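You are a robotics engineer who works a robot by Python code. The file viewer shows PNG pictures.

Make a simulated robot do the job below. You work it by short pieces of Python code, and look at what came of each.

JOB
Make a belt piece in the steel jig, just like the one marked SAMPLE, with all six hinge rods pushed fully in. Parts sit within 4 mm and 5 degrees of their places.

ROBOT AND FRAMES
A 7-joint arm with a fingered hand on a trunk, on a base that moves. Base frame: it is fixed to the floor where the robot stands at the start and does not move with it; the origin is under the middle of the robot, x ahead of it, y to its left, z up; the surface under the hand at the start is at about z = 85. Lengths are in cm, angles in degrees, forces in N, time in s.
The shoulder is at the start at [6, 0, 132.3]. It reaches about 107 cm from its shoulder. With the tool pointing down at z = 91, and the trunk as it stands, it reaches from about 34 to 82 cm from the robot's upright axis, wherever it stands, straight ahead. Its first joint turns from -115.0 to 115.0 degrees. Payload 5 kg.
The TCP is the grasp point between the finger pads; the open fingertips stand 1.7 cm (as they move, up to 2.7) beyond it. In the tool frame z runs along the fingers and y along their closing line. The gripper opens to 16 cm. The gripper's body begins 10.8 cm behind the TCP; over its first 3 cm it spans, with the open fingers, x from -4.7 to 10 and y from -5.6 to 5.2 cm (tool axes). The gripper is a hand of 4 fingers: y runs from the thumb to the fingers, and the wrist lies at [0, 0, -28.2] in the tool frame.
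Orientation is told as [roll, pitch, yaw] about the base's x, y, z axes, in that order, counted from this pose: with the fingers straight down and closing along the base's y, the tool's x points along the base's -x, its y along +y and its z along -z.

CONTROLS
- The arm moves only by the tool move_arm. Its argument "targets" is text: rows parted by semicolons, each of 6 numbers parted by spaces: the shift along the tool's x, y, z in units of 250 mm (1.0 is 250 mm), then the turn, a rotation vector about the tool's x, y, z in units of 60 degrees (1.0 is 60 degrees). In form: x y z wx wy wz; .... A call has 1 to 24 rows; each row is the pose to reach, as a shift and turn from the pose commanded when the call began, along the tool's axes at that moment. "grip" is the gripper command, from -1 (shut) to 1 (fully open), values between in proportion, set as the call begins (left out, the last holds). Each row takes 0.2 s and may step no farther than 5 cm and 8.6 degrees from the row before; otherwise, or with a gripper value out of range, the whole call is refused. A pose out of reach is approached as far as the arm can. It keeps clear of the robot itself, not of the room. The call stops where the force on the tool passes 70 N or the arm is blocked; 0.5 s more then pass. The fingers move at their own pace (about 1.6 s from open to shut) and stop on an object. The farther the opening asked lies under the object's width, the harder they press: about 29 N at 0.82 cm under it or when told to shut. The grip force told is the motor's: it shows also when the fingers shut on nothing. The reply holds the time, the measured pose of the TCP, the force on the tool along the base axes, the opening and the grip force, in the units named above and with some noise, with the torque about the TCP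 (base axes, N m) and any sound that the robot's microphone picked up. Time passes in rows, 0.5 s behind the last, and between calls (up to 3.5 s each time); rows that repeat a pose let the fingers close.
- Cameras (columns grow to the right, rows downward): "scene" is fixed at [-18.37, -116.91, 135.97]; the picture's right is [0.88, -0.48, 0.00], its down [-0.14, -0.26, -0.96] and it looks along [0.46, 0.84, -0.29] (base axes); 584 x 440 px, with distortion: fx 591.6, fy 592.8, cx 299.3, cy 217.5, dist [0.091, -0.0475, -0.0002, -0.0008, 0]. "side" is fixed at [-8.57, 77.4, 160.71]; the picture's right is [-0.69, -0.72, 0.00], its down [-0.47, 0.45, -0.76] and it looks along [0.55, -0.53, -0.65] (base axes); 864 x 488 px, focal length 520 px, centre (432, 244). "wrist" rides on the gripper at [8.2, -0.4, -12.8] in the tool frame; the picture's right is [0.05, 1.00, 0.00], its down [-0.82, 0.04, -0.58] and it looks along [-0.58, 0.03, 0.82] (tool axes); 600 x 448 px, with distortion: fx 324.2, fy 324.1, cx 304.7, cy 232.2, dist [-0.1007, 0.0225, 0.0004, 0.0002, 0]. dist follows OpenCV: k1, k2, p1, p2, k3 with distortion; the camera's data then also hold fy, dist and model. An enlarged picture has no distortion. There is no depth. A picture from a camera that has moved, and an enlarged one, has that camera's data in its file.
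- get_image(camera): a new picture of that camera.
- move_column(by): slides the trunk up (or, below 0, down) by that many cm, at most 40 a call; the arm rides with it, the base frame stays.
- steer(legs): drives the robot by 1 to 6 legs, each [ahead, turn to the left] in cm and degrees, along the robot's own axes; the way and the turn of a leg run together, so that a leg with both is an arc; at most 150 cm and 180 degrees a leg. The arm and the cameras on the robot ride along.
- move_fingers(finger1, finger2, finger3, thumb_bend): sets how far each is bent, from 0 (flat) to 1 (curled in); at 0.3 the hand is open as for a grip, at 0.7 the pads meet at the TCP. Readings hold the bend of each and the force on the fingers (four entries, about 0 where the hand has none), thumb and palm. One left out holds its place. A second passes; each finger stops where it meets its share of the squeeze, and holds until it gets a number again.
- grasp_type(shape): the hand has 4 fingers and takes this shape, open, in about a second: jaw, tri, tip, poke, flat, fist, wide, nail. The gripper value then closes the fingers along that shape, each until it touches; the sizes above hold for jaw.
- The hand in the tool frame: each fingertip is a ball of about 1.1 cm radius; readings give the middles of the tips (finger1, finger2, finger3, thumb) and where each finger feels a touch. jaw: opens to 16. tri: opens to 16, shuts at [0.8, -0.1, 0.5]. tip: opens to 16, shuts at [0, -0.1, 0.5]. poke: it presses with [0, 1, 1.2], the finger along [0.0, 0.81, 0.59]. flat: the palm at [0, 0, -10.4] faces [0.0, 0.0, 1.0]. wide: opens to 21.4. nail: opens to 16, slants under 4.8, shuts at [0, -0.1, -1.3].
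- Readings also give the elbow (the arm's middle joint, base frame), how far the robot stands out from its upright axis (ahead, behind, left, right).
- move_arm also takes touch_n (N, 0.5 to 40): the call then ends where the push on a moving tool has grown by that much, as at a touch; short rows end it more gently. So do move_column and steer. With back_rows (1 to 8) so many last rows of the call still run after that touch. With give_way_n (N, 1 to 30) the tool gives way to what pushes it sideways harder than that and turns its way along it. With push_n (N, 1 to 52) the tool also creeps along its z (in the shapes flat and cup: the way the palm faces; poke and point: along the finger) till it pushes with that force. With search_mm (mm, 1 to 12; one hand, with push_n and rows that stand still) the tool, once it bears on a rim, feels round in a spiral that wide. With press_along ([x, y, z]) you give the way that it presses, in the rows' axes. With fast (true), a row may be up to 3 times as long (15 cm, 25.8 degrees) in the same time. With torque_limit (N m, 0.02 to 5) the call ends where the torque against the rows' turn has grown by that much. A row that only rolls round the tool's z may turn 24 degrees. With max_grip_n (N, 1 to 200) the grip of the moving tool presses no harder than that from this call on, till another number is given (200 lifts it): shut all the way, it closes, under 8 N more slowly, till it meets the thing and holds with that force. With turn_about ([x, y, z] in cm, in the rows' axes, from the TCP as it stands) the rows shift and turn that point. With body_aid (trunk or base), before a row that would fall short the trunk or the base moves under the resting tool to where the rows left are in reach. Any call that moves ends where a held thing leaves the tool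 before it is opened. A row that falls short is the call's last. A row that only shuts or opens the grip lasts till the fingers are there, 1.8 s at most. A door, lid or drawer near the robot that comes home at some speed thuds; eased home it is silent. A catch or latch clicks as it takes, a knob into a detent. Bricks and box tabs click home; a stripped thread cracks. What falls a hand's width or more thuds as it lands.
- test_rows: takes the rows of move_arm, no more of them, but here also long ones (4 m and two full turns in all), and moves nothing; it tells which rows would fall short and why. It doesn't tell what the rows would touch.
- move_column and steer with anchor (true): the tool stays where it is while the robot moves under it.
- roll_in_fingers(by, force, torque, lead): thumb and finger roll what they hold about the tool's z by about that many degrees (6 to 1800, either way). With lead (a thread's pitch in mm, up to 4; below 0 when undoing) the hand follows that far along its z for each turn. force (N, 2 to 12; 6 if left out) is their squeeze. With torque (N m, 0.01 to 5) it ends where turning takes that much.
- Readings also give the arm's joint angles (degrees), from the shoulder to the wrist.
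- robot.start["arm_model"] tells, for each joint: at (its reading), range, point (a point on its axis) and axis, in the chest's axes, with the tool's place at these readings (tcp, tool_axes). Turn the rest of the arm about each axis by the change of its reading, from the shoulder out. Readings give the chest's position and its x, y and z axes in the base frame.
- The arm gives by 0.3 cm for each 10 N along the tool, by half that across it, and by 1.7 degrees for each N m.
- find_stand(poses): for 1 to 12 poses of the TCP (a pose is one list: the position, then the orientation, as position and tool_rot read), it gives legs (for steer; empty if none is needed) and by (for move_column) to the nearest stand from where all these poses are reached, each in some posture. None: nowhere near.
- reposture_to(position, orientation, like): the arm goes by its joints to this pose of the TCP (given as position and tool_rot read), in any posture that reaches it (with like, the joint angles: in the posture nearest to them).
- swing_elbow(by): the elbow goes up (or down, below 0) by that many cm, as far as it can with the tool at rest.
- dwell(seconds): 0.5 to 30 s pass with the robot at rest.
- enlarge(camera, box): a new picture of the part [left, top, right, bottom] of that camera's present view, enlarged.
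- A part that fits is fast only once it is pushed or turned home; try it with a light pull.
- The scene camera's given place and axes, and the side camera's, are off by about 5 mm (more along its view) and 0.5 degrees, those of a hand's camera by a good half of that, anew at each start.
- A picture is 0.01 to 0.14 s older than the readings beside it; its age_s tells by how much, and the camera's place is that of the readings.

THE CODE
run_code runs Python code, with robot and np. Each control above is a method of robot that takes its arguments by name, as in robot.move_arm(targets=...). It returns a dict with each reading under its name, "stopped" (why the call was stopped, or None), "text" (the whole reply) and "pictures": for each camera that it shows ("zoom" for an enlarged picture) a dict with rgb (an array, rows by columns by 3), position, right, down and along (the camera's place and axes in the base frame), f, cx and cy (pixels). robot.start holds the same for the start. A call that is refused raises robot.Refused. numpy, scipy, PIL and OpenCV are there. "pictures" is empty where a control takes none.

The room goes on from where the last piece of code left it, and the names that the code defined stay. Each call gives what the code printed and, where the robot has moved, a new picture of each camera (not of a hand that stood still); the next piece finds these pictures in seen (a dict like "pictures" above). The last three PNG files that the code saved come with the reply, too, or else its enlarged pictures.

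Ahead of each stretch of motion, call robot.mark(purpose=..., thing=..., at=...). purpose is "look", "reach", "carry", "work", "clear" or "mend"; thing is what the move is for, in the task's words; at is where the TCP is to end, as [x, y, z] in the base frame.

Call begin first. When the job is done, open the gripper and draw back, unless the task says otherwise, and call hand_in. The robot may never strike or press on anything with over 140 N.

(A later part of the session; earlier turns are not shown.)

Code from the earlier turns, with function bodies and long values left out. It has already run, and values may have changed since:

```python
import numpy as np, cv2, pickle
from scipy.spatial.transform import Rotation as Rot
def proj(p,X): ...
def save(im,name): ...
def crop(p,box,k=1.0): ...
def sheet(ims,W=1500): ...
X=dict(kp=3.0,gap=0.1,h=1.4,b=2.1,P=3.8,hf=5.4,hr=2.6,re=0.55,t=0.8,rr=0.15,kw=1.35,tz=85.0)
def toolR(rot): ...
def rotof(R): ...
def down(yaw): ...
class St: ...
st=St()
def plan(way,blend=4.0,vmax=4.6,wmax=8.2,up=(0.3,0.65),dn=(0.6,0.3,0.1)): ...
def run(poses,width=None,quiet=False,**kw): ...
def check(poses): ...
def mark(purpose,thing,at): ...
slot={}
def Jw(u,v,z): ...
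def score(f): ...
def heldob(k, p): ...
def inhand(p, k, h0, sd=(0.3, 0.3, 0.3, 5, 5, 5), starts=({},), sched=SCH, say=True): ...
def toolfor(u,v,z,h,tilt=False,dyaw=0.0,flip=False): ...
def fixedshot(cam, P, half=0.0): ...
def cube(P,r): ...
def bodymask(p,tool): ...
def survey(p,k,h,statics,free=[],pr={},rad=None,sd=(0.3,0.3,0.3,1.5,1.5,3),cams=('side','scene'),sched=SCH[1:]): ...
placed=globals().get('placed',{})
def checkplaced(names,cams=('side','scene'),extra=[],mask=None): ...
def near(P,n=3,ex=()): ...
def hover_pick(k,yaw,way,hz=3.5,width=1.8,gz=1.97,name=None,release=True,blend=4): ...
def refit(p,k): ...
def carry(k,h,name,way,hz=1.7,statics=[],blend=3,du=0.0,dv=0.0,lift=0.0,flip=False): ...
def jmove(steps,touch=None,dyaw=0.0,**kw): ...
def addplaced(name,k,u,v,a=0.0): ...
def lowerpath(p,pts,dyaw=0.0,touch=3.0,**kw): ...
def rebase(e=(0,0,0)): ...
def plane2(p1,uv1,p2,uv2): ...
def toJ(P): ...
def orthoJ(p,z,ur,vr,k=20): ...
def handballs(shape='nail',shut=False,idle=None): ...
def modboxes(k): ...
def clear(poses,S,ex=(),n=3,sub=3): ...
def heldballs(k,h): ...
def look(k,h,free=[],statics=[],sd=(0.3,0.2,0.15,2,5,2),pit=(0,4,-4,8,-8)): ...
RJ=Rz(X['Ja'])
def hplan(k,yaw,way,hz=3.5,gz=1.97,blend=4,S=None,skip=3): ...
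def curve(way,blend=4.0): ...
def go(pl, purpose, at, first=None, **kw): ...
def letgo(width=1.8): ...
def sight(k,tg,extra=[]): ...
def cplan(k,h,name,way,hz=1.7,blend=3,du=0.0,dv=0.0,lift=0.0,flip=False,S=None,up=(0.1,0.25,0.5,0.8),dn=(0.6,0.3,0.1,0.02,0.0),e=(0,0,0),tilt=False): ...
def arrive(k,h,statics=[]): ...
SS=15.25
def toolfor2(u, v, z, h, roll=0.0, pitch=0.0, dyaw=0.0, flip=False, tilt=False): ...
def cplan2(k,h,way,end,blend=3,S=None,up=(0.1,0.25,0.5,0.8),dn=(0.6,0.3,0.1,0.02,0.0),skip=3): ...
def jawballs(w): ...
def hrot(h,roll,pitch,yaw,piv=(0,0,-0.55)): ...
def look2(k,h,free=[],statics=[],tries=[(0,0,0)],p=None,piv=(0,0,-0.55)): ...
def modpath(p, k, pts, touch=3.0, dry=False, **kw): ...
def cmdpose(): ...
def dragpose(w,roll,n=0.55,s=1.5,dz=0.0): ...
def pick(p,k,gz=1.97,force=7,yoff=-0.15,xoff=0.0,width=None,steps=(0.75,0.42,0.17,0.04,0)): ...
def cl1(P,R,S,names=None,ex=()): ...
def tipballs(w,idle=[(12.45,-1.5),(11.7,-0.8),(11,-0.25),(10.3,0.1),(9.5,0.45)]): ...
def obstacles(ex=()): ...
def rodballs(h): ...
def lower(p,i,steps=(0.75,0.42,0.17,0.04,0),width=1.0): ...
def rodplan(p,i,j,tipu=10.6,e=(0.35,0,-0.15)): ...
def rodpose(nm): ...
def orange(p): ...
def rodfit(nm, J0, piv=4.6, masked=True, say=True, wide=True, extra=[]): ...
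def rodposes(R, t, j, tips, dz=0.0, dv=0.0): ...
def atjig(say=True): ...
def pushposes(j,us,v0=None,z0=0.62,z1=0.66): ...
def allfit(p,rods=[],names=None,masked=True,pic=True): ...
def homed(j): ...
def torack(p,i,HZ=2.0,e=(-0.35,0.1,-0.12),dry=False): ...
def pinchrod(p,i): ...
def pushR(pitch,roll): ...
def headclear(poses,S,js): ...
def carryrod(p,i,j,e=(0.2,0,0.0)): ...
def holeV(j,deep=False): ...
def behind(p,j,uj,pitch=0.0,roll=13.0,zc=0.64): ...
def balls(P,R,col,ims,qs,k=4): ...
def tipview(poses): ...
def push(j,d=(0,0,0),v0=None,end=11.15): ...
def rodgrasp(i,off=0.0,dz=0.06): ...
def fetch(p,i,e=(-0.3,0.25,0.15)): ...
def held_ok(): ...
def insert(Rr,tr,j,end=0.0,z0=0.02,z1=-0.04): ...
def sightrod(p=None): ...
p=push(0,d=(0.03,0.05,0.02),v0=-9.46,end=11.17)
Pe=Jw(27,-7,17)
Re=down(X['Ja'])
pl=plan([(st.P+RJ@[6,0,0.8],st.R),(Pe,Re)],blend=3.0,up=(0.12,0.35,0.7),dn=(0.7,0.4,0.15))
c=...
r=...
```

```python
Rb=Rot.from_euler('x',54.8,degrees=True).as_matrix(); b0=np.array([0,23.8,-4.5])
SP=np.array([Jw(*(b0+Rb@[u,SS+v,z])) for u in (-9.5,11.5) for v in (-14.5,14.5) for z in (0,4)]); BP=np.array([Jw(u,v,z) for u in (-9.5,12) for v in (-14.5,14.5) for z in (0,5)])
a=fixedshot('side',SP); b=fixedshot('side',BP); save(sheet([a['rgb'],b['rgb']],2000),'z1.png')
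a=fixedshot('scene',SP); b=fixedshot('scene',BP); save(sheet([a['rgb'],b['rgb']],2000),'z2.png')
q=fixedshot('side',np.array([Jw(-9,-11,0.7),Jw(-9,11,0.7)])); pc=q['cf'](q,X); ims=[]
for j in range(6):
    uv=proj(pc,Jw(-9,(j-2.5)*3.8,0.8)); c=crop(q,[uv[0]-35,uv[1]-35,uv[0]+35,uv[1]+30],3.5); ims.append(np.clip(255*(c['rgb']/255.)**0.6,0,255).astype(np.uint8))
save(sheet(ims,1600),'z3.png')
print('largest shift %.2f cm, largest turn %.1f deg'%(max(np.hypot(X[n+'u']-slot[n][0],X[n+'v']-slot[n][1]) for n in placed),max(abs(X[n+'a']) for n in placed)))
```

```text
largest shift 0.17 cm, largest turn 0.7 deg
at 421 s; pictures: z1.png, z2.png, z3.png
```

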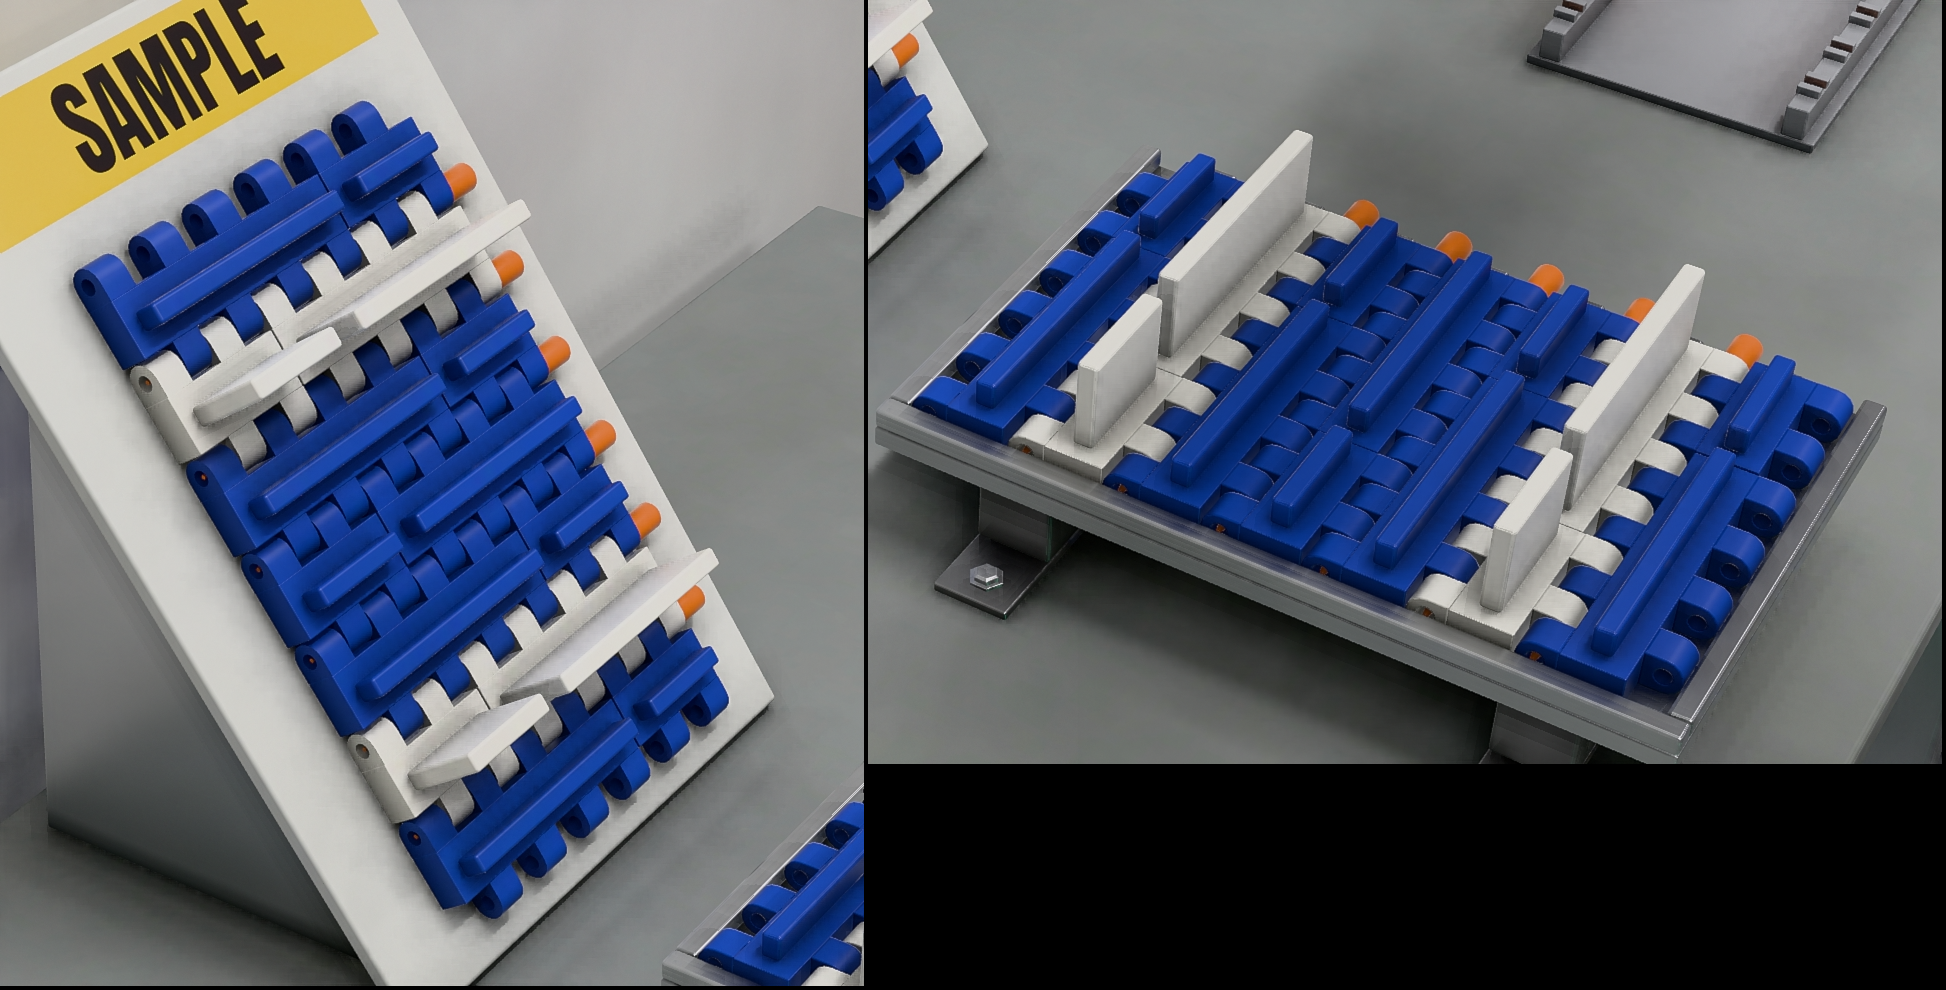

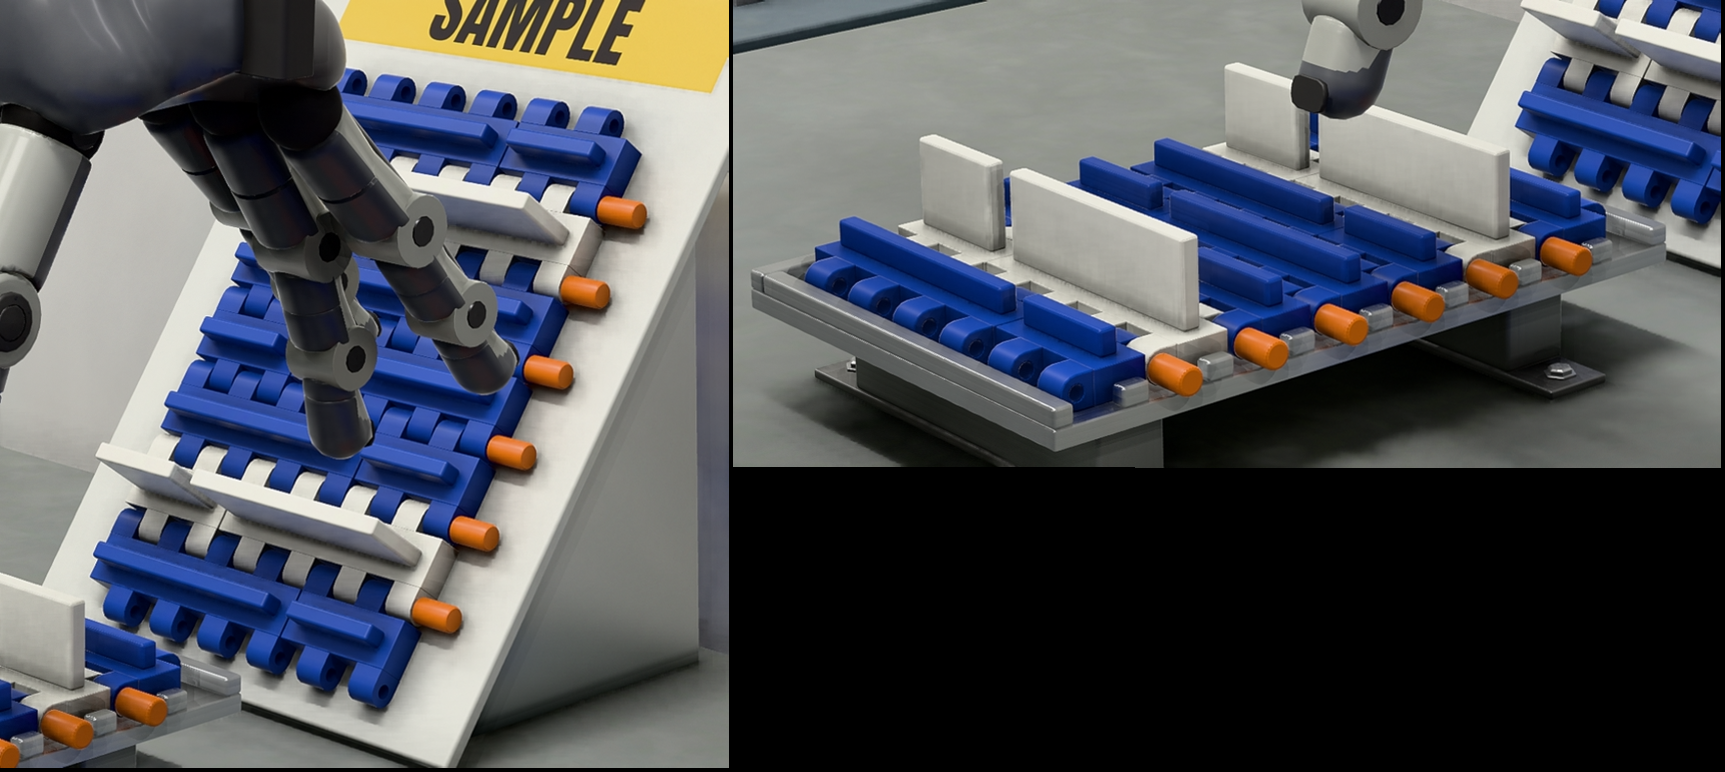

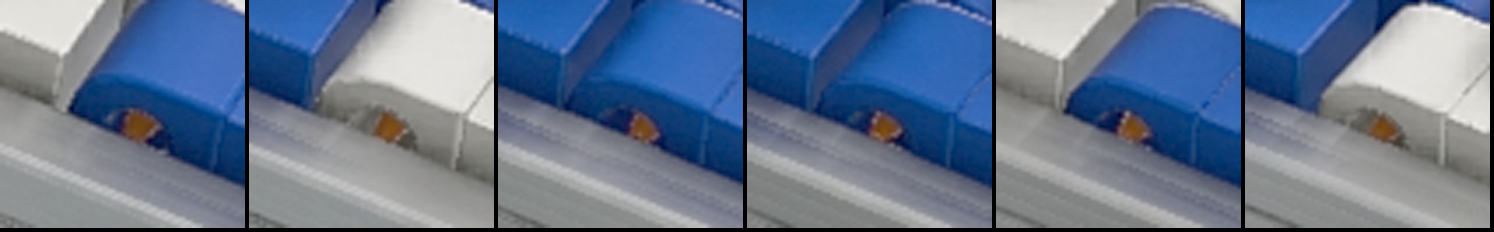

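Request:
hand_in()

```text
Handed in.
```

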